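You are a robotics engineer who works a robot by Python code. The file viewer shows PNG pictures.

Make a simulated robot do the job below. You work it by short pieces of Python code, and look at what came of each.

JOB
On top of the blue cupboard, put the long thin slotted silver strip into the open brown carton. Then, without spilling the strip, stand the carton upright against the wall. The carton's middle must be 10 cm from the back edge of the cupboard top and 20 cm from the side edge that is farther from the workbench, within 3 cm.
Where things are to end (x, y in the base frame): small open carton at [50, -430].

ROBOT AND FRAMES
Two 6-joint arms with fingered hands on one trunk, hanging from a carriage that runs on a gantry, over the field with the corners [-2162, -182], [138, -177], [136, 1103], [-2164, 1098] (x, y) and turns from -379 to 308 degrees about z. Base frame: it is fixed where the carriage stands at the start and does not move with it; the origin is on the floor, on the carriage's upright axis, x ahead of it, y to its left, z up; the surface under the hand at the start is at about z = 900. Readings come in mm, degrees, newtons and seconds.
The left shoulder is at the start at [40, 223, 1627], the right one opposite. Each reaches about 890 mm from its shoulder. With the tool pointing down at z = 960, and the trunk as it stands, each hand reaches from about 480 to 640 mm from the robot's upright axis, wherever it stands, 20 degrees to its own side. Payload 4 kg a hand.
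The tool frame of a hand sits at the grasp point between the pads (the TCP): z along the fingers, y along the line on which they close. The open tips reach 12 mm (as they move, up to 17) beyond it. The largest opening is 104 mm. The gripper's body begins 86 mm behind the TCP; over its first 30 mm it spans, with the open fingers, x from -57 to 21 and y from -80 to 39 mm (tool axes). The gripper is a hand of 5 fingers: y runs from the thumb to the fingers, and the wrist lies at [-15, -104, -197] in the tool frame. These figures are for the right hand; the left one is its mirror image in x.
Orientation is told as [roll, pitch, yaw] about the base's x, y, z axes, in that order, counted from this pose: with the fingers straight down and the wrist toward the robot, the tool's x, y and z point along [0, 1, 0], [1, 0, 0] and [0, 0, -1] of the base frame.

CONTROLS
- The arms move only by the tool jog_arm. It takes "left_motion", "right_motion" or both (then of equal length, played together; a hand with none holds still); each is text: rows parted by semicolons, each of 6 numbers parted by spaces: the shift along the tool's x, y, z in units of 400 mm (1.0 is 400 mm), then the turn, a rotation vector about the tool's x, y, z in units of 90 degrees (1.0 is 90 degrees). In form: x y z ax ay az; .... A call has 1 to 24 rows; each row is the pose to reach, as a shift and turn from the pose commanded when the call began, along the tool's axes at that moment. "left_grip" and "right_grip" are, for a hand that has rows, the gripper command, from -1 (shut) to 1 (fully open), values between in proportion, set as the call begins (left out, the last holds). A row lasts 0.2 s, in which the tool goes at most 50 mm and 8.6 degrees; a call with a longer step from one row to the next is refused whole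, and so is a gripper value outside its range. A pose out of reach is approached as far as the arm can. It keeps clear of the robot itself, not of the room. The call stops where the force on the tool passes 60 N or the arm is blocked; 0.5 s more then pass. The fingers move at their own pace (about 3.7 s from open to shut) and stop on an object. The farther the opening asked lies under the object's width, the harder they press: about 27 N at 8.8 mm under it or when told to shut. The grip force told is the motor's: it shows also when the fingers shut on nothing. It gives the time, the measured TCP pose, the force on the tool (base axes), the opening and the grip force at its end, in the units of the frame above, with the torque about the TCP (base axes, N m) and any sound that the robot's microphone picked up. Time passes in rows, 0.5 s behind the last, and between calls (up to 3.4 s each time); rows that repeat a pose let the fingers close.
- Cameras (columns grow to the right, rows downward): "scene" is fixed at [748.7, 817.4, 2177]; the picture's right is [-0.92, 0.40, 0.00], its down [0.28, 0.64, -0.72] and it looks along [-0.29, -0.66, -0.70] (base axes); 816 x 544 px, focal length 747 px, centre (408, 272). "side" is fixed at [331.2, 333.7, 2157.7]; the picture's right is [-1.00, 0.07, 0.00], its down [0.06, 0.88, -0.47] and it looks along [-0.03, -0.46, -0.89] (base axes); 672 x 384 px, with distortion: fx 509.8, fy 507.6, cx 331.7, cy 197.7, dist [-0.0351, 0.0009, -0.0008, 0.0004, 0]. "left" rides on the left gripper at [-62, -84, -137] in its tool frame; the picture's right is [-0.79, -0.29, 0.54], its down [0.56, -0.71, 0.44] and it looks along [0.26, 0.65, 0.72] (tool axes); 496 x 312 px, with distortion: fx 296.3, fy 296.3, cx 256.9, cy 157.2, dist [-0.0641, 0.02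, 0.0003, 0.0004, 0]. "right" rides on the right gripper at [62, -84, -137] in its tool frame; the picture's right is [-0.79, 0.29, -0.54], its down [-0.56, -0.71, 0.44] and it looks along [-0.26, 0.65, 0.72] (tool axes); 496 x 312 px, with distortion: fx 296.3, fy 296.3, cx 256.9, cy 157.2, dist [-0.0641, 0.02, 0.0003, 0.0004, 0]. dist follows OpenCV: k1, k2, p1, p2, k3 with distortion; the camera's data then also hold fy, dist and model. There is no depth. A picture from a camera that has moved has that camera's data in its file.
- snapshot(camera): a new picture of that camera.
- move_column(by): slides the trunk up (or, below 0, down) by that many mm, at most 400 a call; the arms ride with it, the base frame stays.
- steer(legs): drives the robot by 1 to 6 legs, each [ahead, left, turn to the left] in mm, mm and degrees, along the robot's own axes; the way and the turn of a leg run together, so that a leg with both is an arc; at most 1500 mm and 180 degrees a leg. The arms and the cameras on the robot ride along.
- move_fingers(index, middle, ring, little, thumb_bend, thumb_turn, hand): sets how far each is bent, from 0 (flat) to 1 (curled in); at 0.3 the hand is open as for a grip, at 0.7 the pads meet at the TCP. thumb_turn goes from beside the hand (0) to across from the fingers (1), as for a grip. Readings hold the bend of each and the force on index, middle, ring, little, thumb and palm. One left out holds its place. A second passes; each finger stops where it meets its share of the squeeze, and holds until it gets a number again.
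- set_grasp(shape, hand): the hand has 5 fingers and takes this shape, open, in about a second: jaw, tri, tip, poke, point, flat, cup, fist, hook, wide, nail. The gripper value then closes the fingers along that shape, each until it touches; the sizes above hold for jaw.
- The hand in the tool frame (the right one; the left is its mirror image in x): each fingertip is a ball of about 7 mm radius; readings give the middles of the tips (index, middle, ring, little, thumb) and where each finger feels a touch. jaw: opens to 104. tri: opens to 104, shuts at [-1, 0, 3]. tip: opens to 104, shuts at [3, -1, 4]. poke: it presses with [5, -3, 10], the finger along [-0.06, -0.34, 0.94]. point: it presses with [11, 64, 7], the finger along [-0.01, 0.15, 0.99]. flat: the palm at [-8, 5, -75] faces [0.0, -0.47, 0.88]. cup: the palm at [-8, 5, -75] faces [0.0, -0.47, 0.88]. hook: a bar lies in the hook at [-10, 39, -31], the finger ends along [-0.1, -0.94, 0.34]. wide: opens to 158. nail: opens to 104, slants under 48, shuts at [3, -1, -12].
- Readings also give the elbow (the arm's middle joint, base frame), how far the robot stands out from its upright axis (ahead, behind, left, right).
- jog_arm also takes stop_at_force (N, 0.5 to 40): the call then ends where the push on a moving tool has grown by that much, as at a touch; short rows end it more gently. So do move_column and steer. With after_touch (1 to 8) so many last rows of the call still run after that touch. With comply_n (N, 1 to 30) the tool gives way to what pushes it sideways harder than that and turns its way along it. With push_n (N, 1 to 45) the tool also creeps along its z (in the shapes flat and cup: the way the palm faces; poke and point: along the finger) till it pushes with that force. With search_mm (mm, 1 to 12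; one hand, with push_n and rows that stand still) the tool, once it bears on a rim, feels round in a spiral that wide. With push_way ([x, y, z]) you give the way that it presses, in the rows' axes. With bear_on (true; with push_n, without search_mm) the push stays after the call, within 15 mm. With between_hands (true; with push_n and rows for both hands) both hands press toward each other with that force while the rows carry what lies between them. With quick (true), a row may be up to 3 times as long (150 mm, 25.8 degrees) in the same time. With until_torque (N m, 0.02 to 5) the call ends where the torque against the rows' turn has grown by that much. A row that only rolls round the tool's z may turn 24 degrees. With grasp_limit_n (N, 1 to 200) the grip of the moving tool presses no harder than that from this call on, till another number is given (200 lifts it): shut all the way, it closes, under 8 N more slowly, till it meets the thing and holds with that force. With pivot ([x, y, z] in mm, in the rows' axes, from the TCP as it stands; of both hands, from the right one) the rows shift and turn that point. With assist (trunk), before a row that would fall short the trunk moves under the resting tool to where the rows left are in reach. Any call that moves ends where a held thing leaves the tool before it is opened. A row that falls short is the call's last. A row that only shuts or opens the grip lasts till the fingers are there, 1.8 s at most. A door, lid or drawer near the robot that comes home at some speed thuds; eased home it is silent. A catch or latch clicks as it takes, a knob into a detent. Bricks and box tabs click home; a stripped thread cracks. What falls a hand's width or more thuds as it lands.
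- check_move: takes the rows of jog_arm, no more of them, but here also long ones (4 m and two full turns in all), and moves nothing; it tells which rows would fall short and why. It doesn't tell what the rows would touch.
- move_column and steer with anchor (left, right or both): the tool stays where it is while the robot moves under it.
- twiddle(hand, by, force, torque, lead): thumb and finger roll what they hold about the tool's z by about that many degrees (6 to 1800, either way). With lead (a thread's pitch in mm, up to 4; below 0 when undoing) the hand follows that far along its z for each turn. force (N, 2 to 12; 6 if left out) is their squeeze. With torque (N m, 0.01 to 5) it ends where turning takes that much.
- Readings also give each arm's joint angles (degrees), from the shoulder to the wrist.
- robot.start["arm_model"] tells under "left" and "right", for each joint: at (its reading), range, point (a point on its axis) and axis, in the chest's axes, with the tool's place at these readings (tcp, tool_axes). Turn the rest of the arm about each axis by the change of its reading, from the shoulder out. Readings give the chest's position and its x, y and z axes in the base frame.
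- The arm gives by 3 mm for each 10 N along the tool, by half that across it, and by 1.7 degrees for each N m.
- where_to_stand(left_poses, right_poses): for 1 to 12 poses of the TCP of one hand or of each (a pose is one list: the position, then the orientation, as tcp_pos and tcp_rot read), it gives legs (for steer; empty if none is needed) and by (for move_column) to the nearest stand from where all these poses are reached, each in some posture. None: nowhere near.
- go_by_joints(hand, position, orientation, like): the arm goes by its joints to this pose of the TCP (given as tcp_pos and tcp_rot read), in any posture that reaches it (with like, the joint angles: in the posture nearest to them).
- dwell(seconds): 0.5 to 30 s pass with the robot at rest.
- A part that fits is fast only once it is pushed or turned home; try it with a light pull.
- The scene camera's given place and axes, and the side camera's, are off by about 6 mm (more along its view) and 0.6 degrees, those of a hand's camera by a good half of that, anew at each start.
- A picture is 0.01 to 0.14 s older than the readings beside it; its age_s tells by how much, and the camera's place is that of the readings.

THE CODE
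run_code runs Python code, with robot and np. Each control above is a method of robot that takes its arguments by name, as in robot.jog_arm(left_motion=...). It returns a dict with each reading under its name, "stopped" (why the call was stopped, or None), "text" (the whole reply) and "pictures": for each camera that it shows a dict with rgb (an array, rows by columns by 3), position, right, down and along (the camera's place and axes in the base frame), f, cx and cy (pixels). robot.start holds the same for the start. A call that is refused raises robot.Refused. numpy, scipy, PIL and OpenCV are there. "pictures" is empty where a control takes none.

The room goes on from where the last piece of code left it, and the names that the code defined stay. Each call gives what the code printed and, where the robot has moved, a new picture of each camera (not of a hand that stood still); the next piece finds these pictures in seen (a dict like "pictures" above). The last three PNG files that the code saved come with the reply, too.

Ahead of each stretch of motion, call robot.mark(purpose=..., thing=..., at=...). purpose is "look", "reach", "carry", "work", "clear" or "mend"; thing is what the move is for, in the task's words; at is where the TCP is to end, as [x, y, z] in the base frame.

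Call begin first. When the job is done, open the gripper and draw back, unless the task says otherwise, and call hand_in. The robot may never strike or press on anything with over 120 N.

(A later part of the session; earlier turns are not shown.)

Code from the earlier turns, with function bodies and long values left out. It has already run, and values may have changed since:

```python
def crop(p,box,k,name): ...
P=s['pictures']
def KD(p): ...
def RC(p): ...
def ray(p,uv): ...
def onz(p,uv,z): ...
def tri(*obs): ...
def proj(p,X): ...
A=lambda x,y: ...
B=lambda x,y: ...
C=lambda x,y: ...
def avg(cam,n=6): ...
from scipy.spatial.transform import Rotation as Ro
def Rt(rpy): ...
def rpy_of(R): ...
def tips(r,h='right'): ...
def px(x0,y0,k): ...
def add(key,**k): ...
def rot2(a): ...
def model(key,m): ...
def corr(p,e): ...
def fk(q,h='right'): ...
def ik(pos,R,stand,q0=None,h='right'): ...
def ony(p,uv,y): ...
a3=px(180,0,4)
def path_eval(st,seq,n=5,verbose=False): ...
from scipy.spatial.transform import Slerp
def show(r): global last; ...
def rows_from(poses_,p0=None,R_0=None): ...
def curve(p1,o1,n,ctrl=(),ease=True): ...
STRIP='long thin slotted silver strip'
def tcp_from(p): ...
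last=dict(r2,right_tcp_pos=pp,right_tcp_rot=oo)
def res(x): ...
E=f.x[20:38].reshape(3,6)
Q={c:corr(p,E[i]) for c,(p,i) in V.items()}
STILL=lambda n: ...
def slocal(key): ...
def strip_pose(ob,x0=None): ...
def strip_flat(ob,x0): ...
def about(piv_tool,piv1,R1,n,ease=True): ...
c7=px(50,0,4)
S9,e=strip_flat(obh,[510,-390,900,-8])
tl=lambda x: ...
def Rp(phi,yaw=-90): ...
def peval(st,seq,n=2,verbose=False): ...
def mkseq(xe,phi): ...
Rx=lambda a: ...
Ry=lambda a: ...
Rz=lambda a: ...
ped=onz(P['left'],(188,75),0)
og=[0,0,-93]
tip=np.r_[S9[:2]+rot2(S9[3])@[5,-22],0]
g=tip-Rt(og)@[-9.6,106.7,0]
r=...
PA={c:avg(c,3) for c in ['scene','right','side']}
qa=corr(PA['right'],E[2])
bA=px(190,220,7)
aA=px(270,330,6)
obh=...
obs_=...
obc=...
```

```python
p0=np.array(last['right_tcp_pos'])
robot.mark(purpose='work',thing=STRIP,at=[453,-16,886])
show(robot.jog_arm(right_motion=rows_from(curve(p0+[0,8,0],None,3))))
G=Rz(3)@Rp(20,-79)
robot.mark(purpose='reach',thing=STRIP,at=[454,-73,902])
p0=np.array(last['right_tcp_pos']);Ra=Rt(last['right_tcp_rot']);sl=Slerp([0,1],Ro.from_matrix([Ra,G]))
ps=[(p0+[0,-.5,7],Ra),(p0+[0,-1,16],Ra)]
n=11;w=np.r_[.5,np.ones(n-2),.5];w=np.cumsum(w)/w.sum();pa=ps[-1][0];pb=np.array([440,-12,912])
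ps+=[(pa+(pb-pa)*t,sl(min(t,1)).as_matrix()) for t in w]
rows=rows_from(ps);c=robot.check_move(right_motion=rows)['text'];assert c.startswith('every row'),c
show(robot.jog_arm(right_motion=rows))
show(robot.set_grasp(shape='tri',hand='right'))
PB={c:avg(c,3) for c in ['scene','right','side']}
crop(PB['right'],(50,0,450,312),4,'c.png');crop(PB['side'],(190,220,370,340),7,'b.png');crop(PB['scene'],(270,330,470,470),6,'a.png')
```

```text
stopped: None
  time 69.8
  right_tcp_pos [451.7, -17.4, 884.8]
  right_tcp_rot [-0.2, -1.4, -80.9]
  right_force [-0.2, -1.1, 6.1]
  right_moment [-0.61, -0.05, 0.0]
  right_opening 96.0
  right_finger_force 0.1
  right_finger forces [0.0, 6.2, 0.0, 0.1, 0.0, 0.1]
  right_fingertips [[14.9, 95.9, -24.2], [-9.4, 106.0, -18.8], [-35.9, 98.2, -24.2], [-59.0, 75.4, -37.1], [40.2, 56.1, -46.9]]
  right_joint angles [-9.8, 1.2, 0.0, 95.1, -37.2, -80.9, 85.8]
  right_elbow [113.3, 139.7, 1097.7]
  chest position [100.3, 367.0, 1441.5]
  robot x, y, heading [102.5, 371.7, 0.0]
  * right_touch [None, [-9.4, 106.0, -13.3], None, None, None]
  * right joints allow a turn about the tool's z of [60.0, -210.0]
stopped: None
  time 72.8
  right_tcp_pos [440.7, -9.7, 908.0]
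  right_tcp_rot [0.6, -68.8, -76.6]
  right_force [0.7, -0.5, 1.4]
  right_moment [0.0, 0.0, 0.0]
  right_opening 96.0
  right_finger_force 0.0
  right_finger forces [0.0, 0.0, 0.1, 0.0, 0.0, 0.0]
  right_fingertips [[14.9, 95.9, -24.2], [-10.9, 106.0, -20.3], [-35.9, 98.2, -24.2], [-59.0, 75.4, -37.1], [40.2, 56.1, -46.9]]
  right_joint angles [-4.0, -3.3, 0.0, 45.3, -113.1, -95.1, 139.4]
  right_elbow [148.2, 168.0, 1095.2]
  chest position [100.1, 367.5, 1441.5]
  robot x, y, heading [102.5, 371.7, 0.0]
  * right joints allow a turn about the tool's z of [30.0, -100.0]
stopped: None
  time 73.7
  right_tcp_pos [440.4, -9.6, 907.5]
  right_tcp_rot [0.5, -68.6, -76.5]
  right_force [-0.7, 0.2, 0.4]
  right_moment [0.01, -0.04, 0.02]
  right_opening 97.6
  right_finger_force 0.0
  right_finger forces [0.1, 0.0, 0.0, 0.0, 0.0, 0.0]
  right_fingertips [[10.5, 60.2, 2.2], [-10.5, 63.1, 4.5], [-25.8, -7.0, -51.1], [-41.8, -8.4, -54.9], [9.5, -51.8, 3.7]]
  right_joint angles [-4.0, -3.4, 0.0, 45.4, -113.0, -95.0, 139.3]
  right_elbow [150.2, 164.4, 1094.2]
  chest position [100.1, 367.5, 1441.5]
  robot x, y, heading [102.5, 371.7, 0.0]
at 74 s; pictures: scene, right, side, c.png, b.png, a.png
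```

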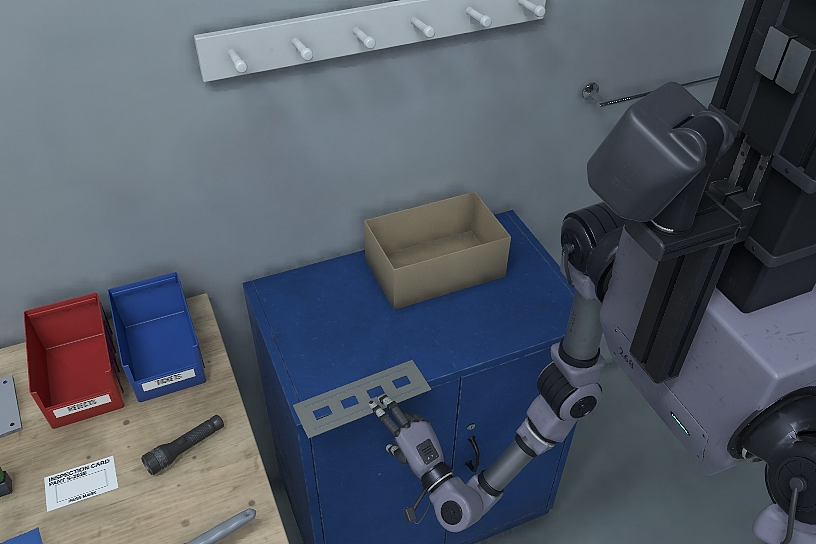

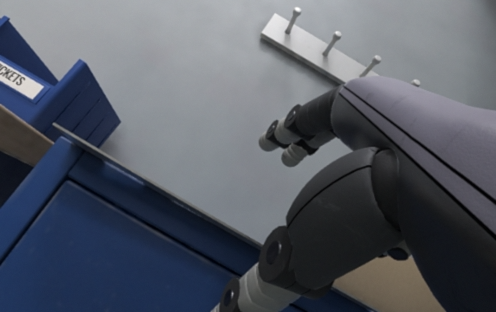

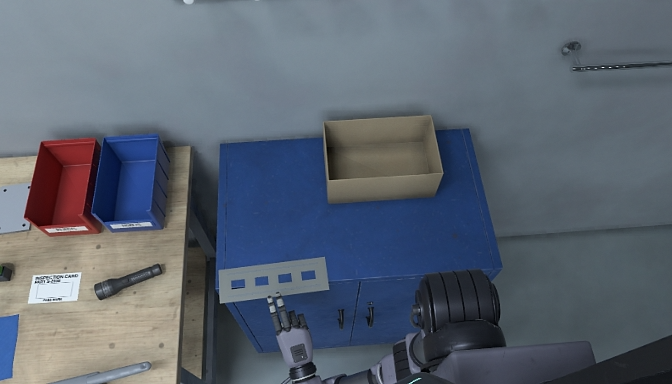

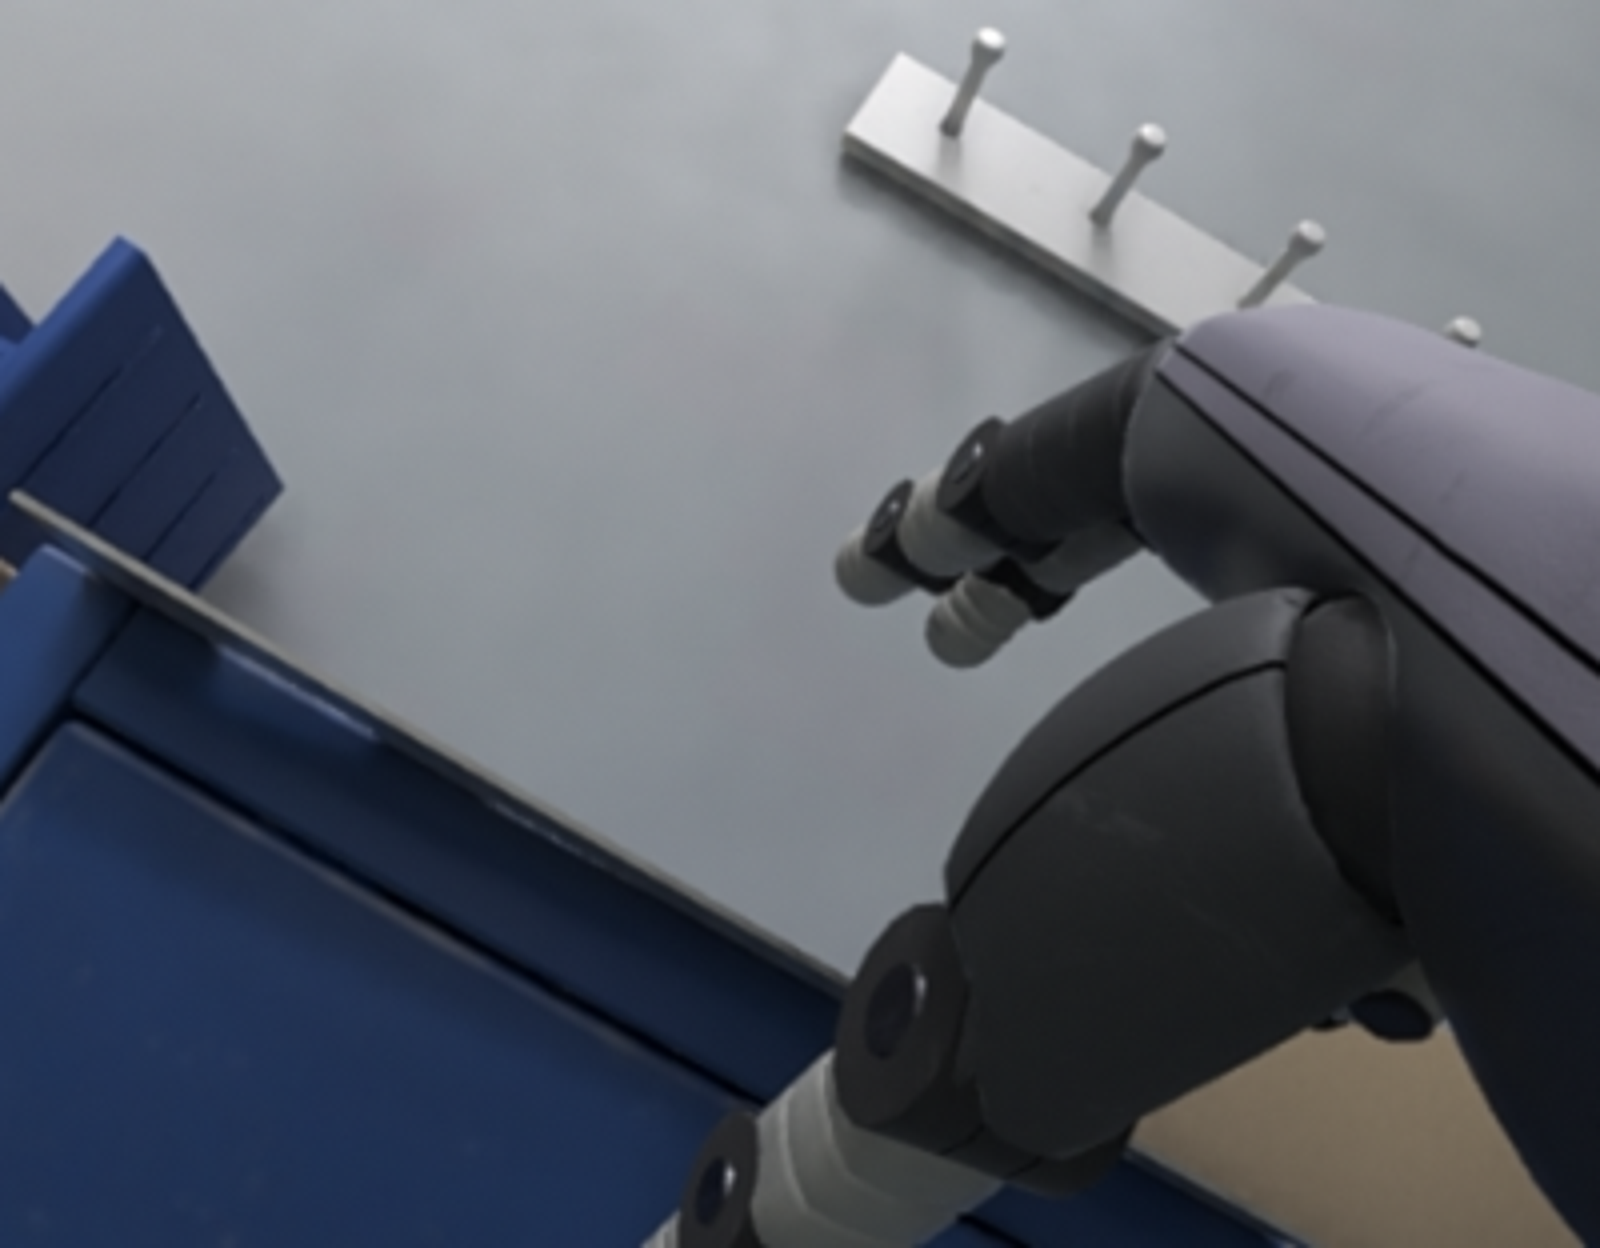

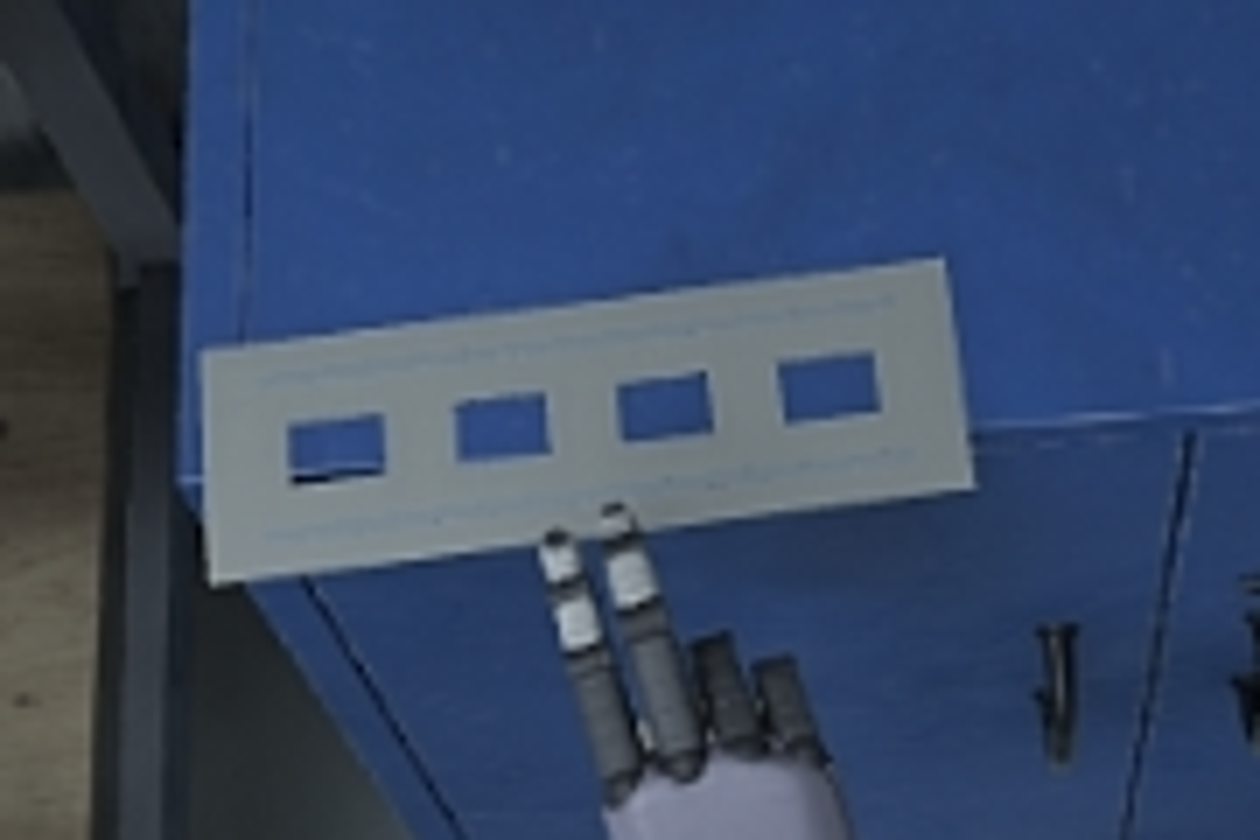

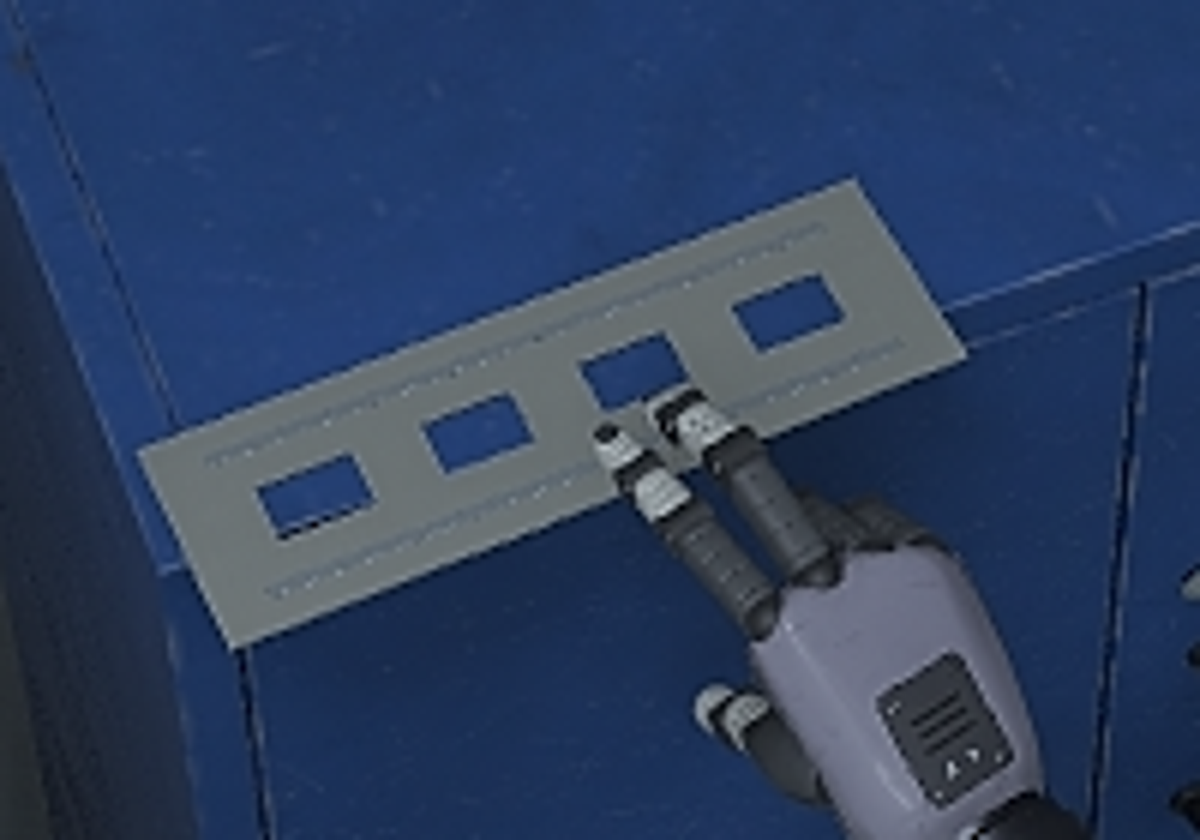

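```python
qb=corr(PB['right'],E[2])
obs_=[(Q['side'],k,bA(*uv)) for k,uv in {('st',1,1):(211,586),('st',1,-1):(201,351),('st',-1,-1):(944,257),('st',-1,1):(975,487)}.items()]
obc=[(Q['scene'],k,aA(*uv)) for k,uv in {('st',1,1):(231,653),('st',1,-1):(136,451),('st',-1,-1):(854,177),('st',-1,1):(969,355)}.items()]
SB,e=strip_flat(obs_+obc,[450,-110,900,2]);print(SB,e)
print([onz(p,uv,900.2) for p,k,uv in obs_])
print('corner',tri((qb,c7(10,494)),(Q['side'],bA(211,586)),(Q['scene'],aA(231,653))))
print('cup corner',tri((qb,c7(42,543)),(Q['side'],bA(180,484)),(Q['scene'],aA(160,572))))
print('edge z',ony(qb,c7(845,975),-51),ony(qb,c7(400,718),-46),tcp_from(PB['right']))
ft=np.array([[10.5,58,3.3],[-10,58.5,4.2],[0,-58.6,2]]);print(np.array(last['right_tcp_pos'])+ft@Rt(last['right_tcp_rot']).T)
print(tri((qb,c7(870,568)),(Q['side'],bA(557,548)),(Q['scene'],aA(611,440))))
print('wall',tri((qb,c7(843,133)),(Q['scene'],a3(98,327))),tri((qb,c7(988,45)),(Q['scene'],a3(245,266))))
```

```text
[451.2 -97.6 900.8   4. ] 0.5284339674879561
[array([587.2, -42.9, 900.2]), array([ 593.6, -133.2,  900.2]), array([ 315.4, -152.3,  900.2]), array([309.7, -61.8, 900.2])]
corner (array([588.1, -43.3, 897.8]), array([1.9, 0.6, 1.3]))
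cup corner (array([600.9, -83.3, 896.8]), array([2.1, 0.5, 1.8]))
edge z [425.6 -51.  899.1] [514.3 -46.  898.6] (array([441.1, -10.9, 907. ]), array([  0.8, -68.3, -76.8]))
[[456.3 -30.6 960.3]
 [436.6 -36.6 960.4]
 [435.9   9.4 852.2]]
(array([456.1, -31.9, 961.3]), array([1.9, 1.5, 2.4]))
wall (array([ 606.1, -518.6, 1447.7]), array([3.3, 3.3])) (array([ 544.8, -441.5, 1506.9]), array([2.8, 2.8]))
at 74 s; pictures: none, as the robot has not moved
```

```python
g=np.array([450.5,-72.5,903.0])
robot.mark(purpose='reach',thing=STRIP,at=[float(v) for v in g])
r=show(robot.jog_arm(right_motion=rows_from(curve(g,rpy_of(G),10,ease=False)),right_grip=-0.55,stop_at_force=4))
print(tips(last))
if r['stopped'] is None and abs(r['right_tcp_pos'][2]-903)<3:
    r=show(robot.jog_arm(right_motion=STILL(2),right_grip=-1,grasp_limit_n=15));print(tips(last))
PC={c:avg(c,3) for c in ['scene','right','side']}
crop(PC['right'],(50,0,450,312),4,'c.png');crop(PC['side'],(190,220,370,340),7,'b.png');crop(PC['scene'],(270,330,470,470),6,'a.png')
```

```text
stopped: None
  time 77.0
  right_tcp_pos [451.8, -71.6, 904.2]
  right_tcp_rot [-0.1, -69.6, -76.0]
  right_force [-0.3, 0.7, -0.2]
  right_moment [0.03, 0.0, 0.02]
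  right_opening 24.4
  right_finger_force 0.1
  right_finger forces [0.1, 0.0, 0.0, 0.0, 0.0, 0.0]
  right_fingertips [[6.3, 19.5, 3.6], [-9.4, 18.8, 4.4], [-26.5, -7.3, -55.1], [-42.5, -10.1, -61.9], [-0.2, -19.5, 3.2]]
  right_joint angles [-1.0, 2.8, 0.0, 40.1, -109.4, -92.4, 142.9]
  right_elbow [165.3, 126.7, 1094.6]
  chest position [100.2, 367.5, 1441.5]
  robot x, y, heading [102.5, 371.7, 0.0]
  * right joints allow a turn about the tool's z of [30.0, -100.0]
[[460.4 -80.  921.2]
 [445.3 -84.2 920.3]
 [413.1 -25.4 916.6]
 [395.8 -22.1 916.3]
 [450.7 -68.  884.8]]
stopped: None
  time 78.7
  right_tcp_pos [451.9, -71.5, 904.7]
  right_tcp_rot [-0.2, -69.9, -75.8]
  right_force [-0.7, 0.9, 0.7]
  right_moment [-0.15, 0.03, -0.02]
  right_opening 0.7
  right_finger_force 14.7
  right_finger forces [6.1, 9.0, 0.0, 0.0, 13.8, 0.0]
  right_fingertips [[6.2, 4.7, 3.7], [-9.8, 4.7, 4.2], [-26.2, -6.7, -58.9], [-41.9, -10.4, -64.0], [0.5, -7.8, 1.3]]
  right_joint angles [-0.9, 2.8, 0.0, 40.0, -109.5, -92.5, 142.8]
  right_elbow [165.3, 126.7, 1094.6]
  chest position [100.1, 367.4, 1441.5]
  robot x, y, heading [102.5, 371.7, 0.0]
  * left_mean force [0.01, 0.0, -0.08]
  * right_mean force [-0.07, 0.18, 0.38]
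  * right_touch [[5.8, -0.3, 4.5], [-10.5, 1.2, 6.9], None, None, [0.5, -4.6, 0.7]]
  * right joints allow a turn about the tool's z of [30.0, -100.0]
[[459.2 -74.9 907.8]
 [443.7 -79.3 907.7]
 [412.5 -21.9 918.7]
 [395.8 -19.9 917. ]
 [452.  -70.  896.9]]
at 79 s; pictures: scene, right, side, c.png, b.png, a.png
```

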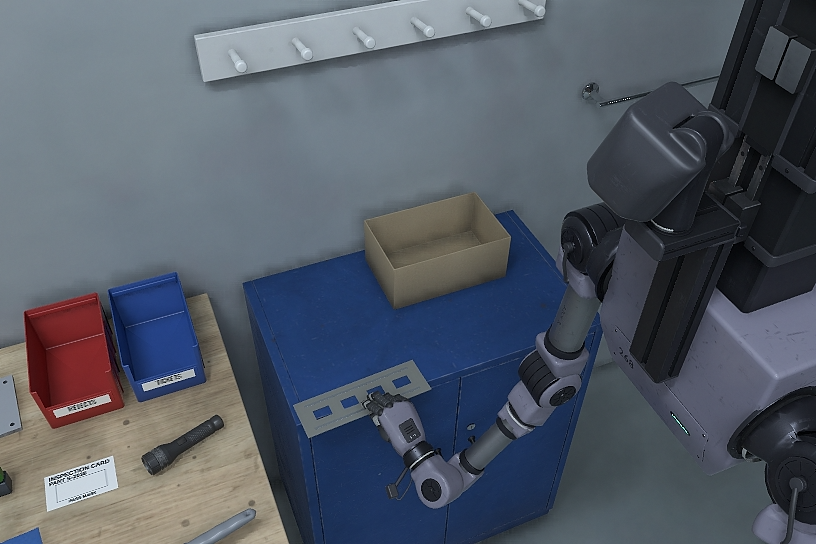

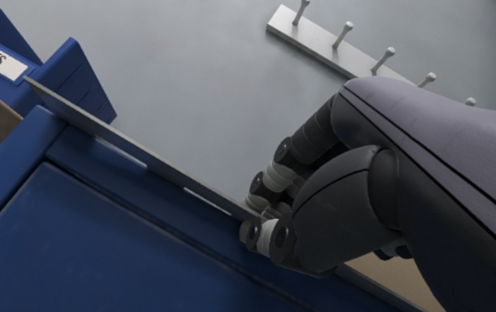

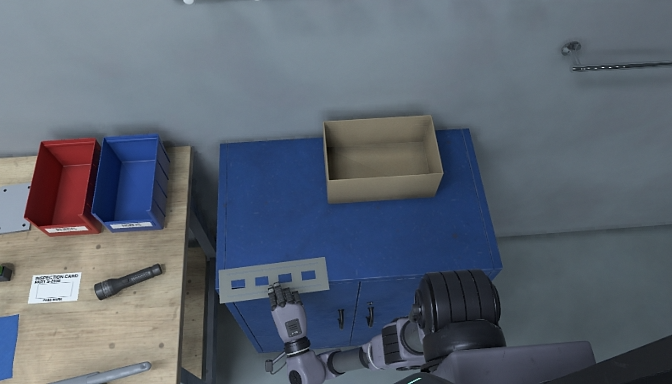

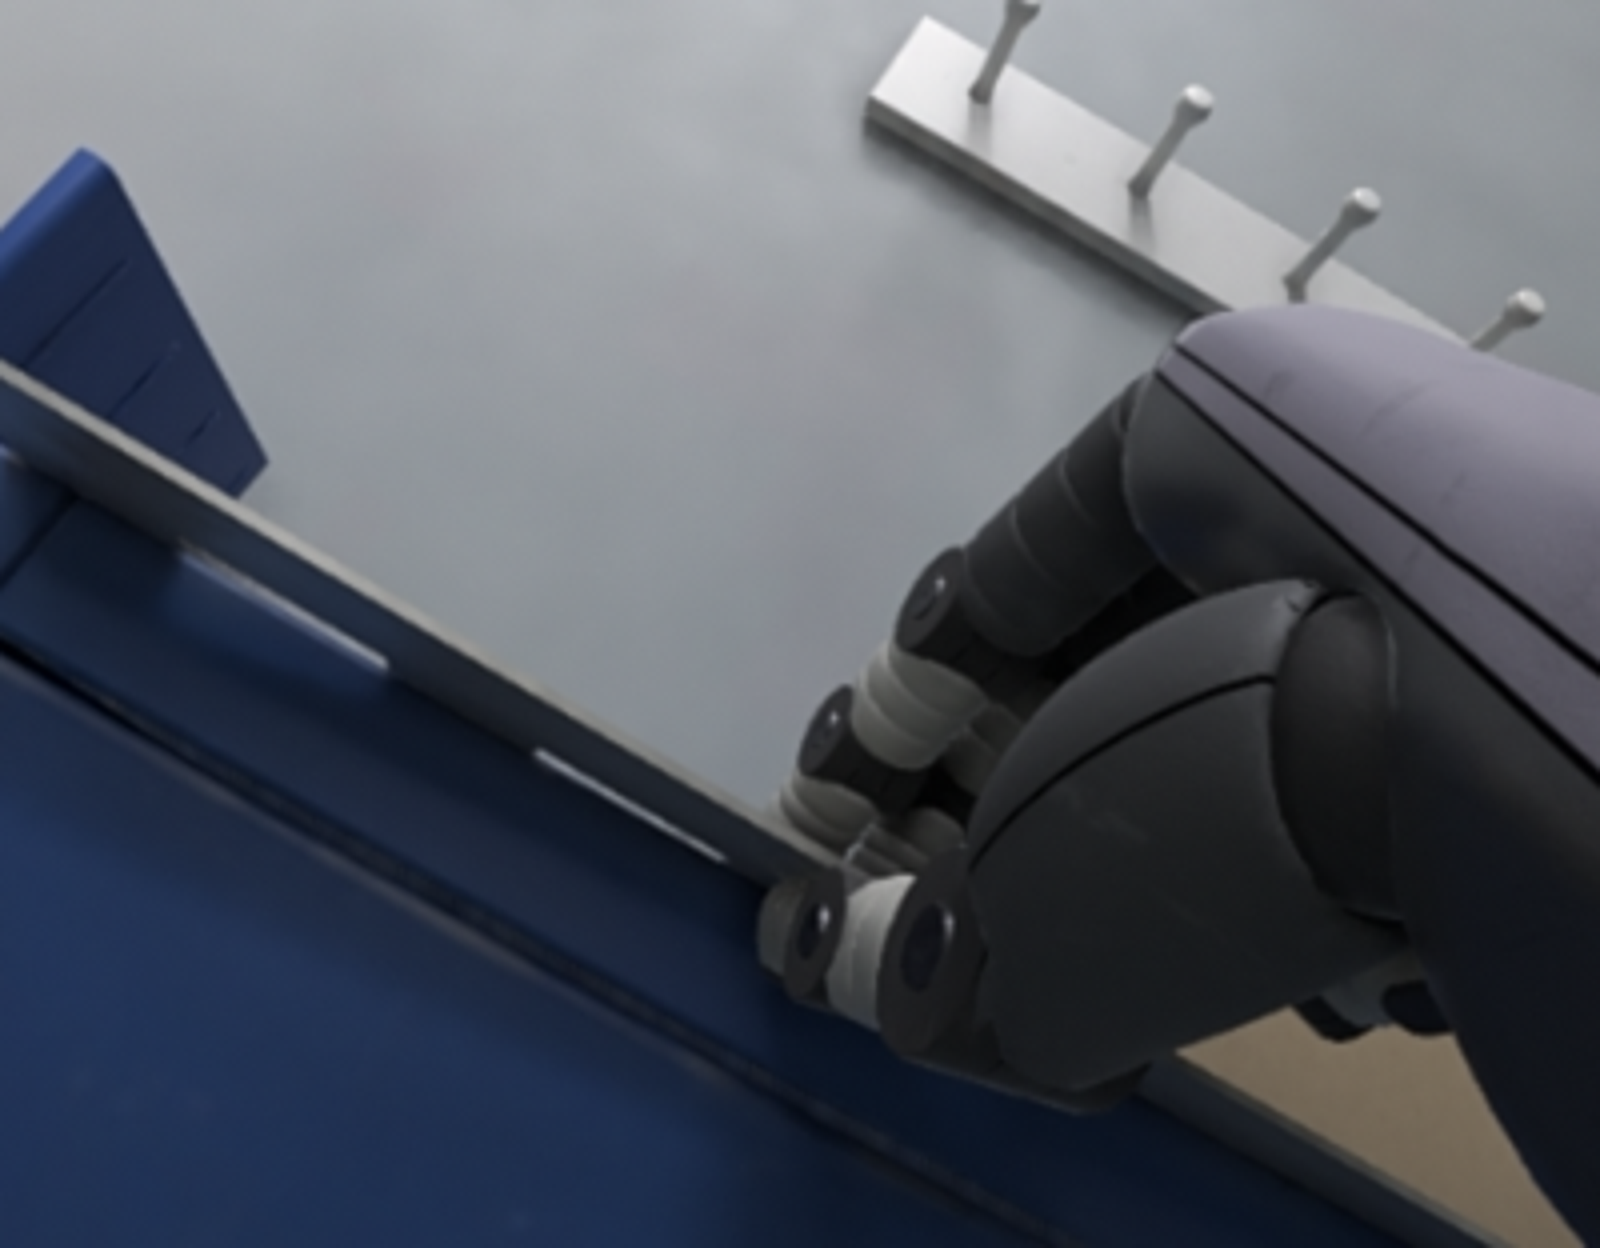

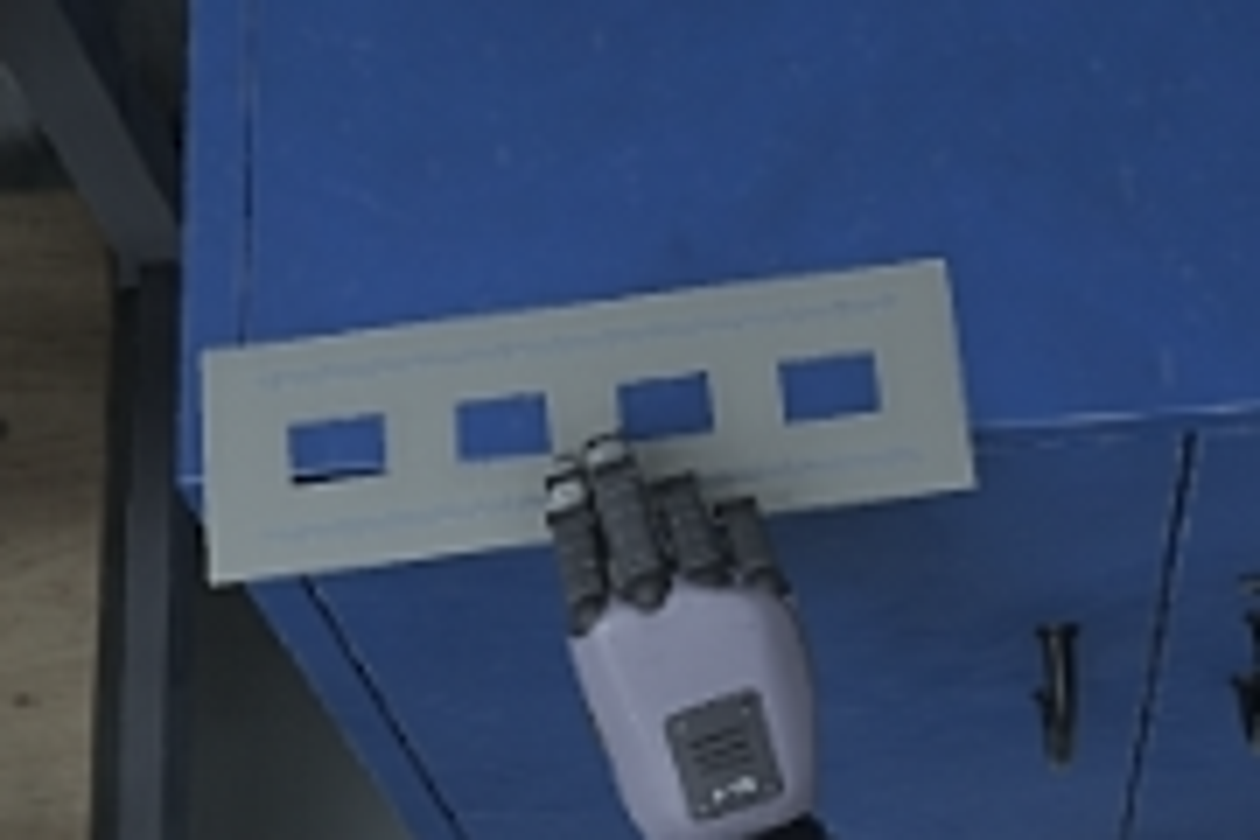

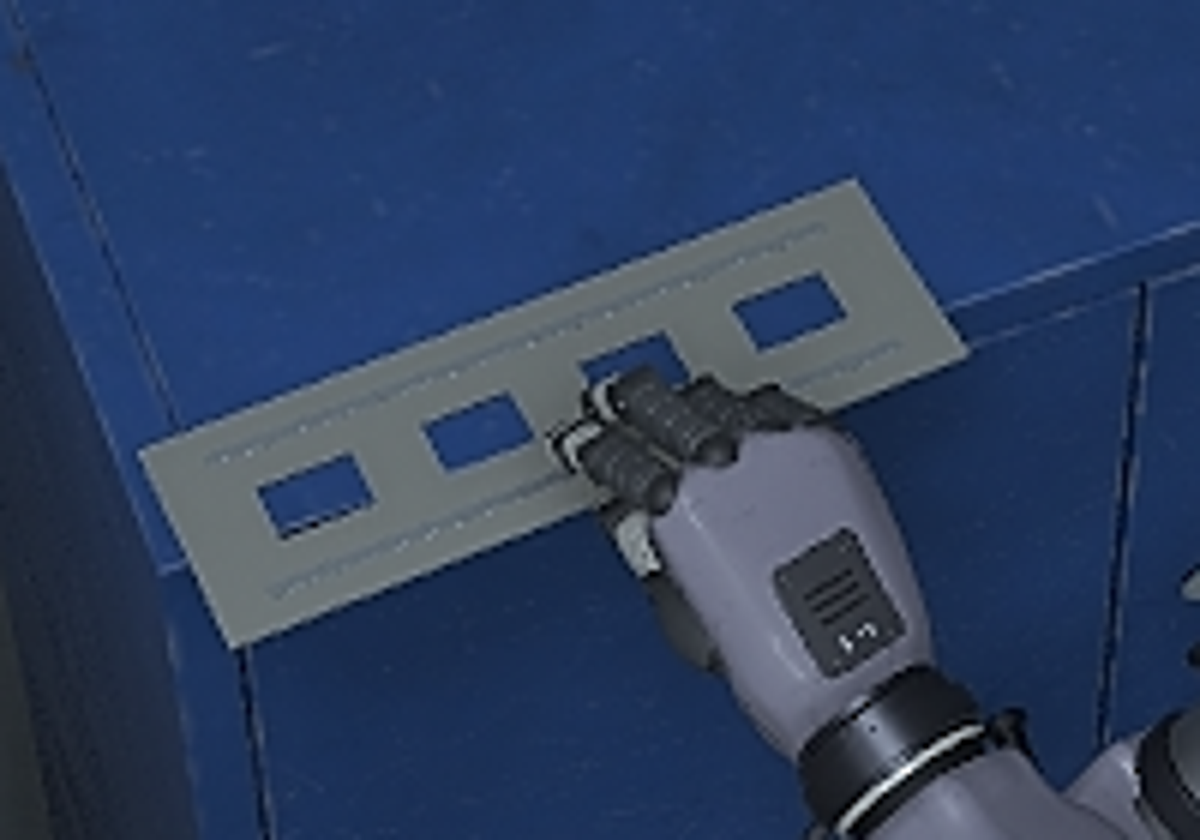

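```python
robot.mark(purpose='carry',thing=STRIP,at=[147,-420,970])
p0=np.array(last['right_tcp_pos']);G2=Rz(-3.5)@Rt(last['right_tcp_rot'])
ps=curve([452,-125,1098],rpy_of(G2),14,ctrl=[p0+[0,0,40],p0+[0,-30,90]])
print(np.array([p for p,_ in ps])-p0)
rows=rows_from(ps);c=robot.check_move(right_motion=rows)['text'];assert c.startswith('every row'),c
r=show(robot.jog_arm(right_motion=rows))
PD={c:avg(c,3) for c in ['scene','right','side']}
crop(PD['side'],(160,160,340,280),7,'b.png');crop(PD['scene'],(240,240,440,380),6,'a.png')
```

```text
[[  0.   -0.    1.8]
 [  0.   -0.3   6.7]
 [  0.   -1.2  14.7]
 [  0.   -3.3  25.3]
 [  0.   -6.7  38.6]
 [  0.  -11.7  54.5]
 [  0.  -17.9  72.9]
 [  0.  -25.   93.5]
 [  0.  -32.2 115.5]
 [  0.1 -39.  137.8]
 [  0.1 -45.  158.9]
 [  0.1 -49.5 176.6]
 [  0.1 -52.5 188.8]
 [  0.1 -53.5 193.3]]
stopped: None
  time 82.0
  right_tcp_pos [449.8, -124.4, 1096.8]
  right_tcp_rot [1.2, -70.0, -80.4]
  right_force [0.0, 1.1, -0.7]
  right_moment [0.03, -0.02, 0.01]
  right_opening 0.1
  right_finger_force 15.3
  right_finger forces [8.0, 5.9, 0.0, 0.0, 14.6, 0.0]
  right_fingertips [[6.2, 4.7, 3.7], [-9.5, 4.2, 4.2], [-27.7, -4.4, -65.7], [-42.5, -7.0, -69.3], [1.1, -6.5, 1.8]]
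  right_joint angles [-14.3, 12.1, 0.0, 91.3, -96.9, -84.4, 105.9]
  right_elbow [87.9, 73.4, 1105.6]
  chest position [100.0, 367.6, 1441.5]
  robot x, y, heading [102.5, 371.7, 0.0]
  * right_touch [[6.3, 0.8, 3.2], [-8.8, -0.6, 3.0], None, None, [0.0, -1.6, 3.0]]
  * right joints allow a turn about the tool's z of [80.0, -180.0]
at 82 s; pictures: scene, right, side, b.png, a.png
```

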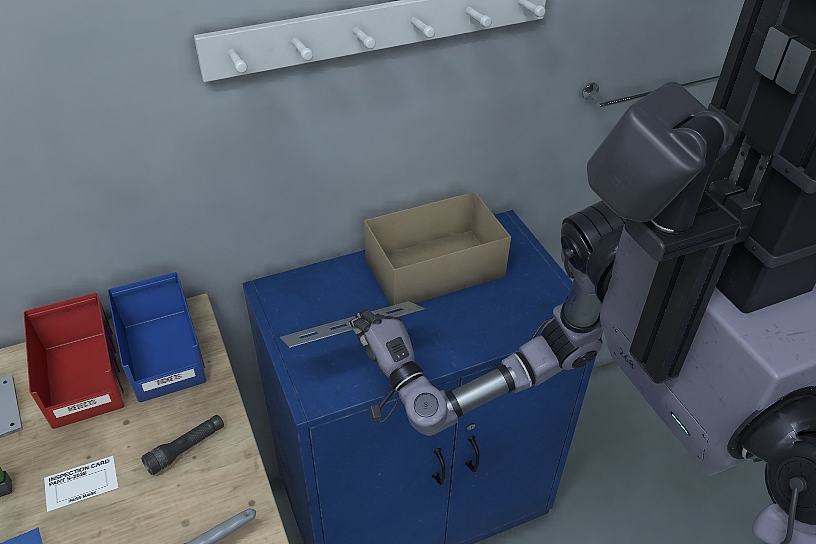

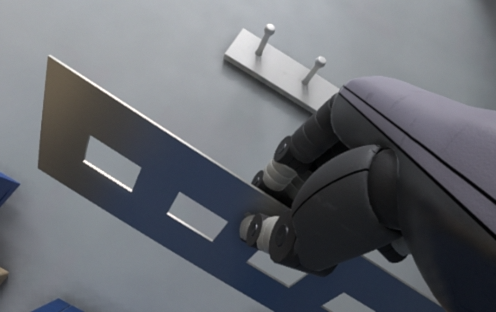

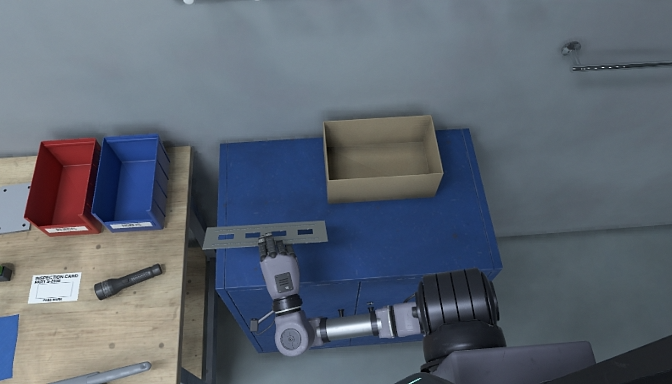

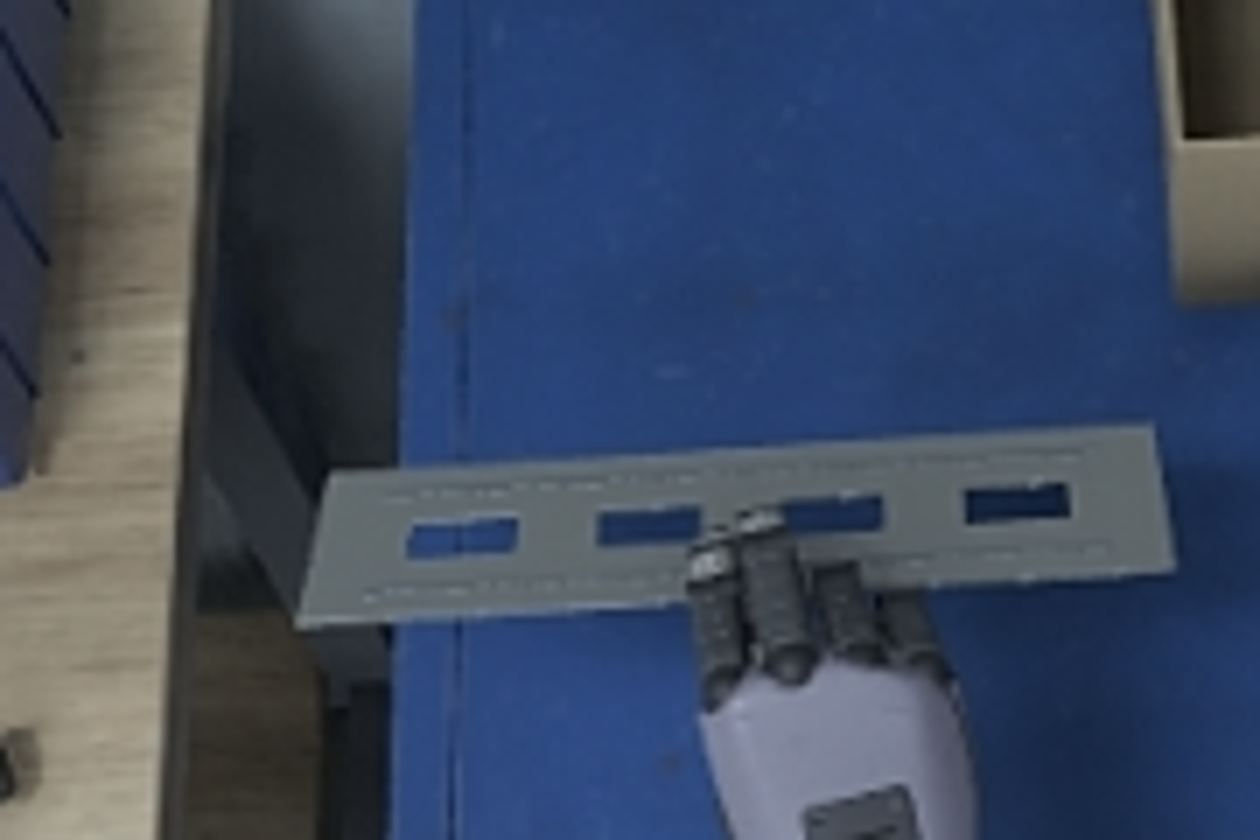

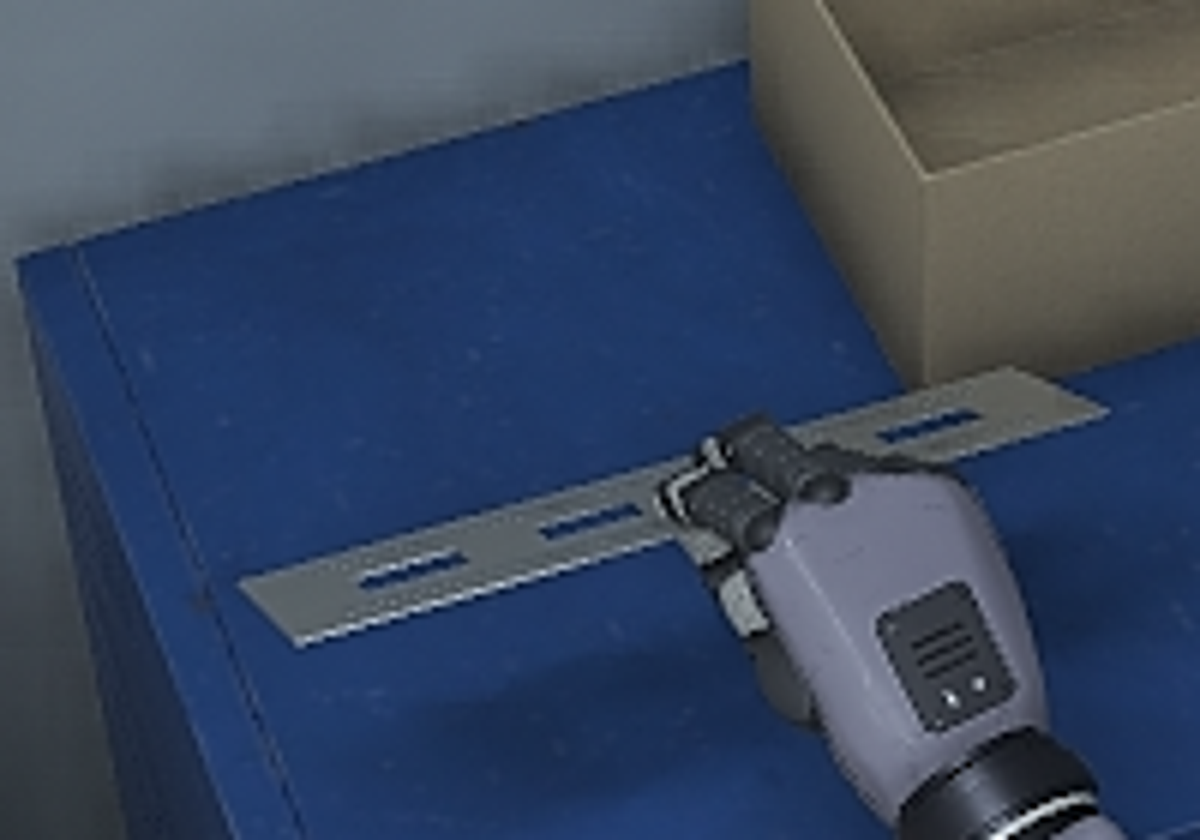

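```python
bD=px(160,160,7);aD=px(240,240,6);qd=corr(PD['right'],E[2])
obs_=[(Q['side'],k,bD(*uv)) for k,uv in {('st',1,1):(295,629),('st',1,-1):(333,472),('st',-1,-1):(1152,423),('st',-1,1):(1177,571)}.items()]
obc=[(Q['scene'],k,aD(*uv)) for k,uv in {('st',1,1):(299,645),('st',1,-1):(238,581),('st',-1,-1):(1012,365),('st',-1,1):(1111,410)}.items()]
X,e=strip_pose(obs_+obc,np.array([450,-150,1085,28,0,0.]));print(X,e)
def corners(X): R=Ro.from_euler('xyz',X[3:],degrees=True).as_matrix();return np.array([X[:3]+R@slocal(('st',a,b)) for a in(1,-1) for b in (1,-1)])
print(corners(X));assert corners(X)[:,2].min()>1045
r=show(robot.steer(legs=[[float(147-X[0]),-280,0]]))
PE={c:avg(c,4) for c in ['scene','right','side']}
crop(PE['side'],(300,90,470,220),8,'b.png');crop(PE['scene'],(350,175,550,315),7,'a.png');crop(PE['right'],(0,0,496,312),3,'c.png')
```

```text
[ 449.7 -146.2 1082.3   32.8   -2.1    1.2] 0.5248851909440475
[[ 587.9 -105.1 1112. ]
 [ 591.2 -181.5 1062.7]
 [ 308.1 -110.9 1101.9]
 [ 311.4 -187.2 1052.6]]
stopped: None
  time 84.4
  right_tcp_pos [150.0, -406.3, 1096.9]
  right_tcp_rot [1.1, -70.1, -80.5]
  right_force [-0.4, 0.1, -1.4]
  right_moment [0.07, 0.0, 0.02]
  right_opening 0.1
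  right_finger_force 15.2
  right_finger forces [7.5, 6.2, 0.0, 0.1, 14.6, 0.1]
  right_fingertips [[6.2, 4.7, 3.7], [-9.9, 2.7, 4.4], [-27.7, -4.4, -65.7], [-42.5, -7.0, -69.3], [-0.5, -8.0, 2.2]]
  right_joint angles [-14.4, 12.2, 0.0, 91.2, -96.9, -84.4, 106.1]
  right_elbow [-209.6, -206.2, 1105.7]
  chest position [-198.7, 88.1, 1441.6]
  robot x, y, heading [-197.0, 92.0, 0.3]
  * right_touch [[6.3, 0.5, 3.3], [-8.2, -0.8, 2.5], None, None, [0.1, -2.1, 2.5]]
at 84 s; pictures: scene, right, left, side, b.png, a.png, c.png
```

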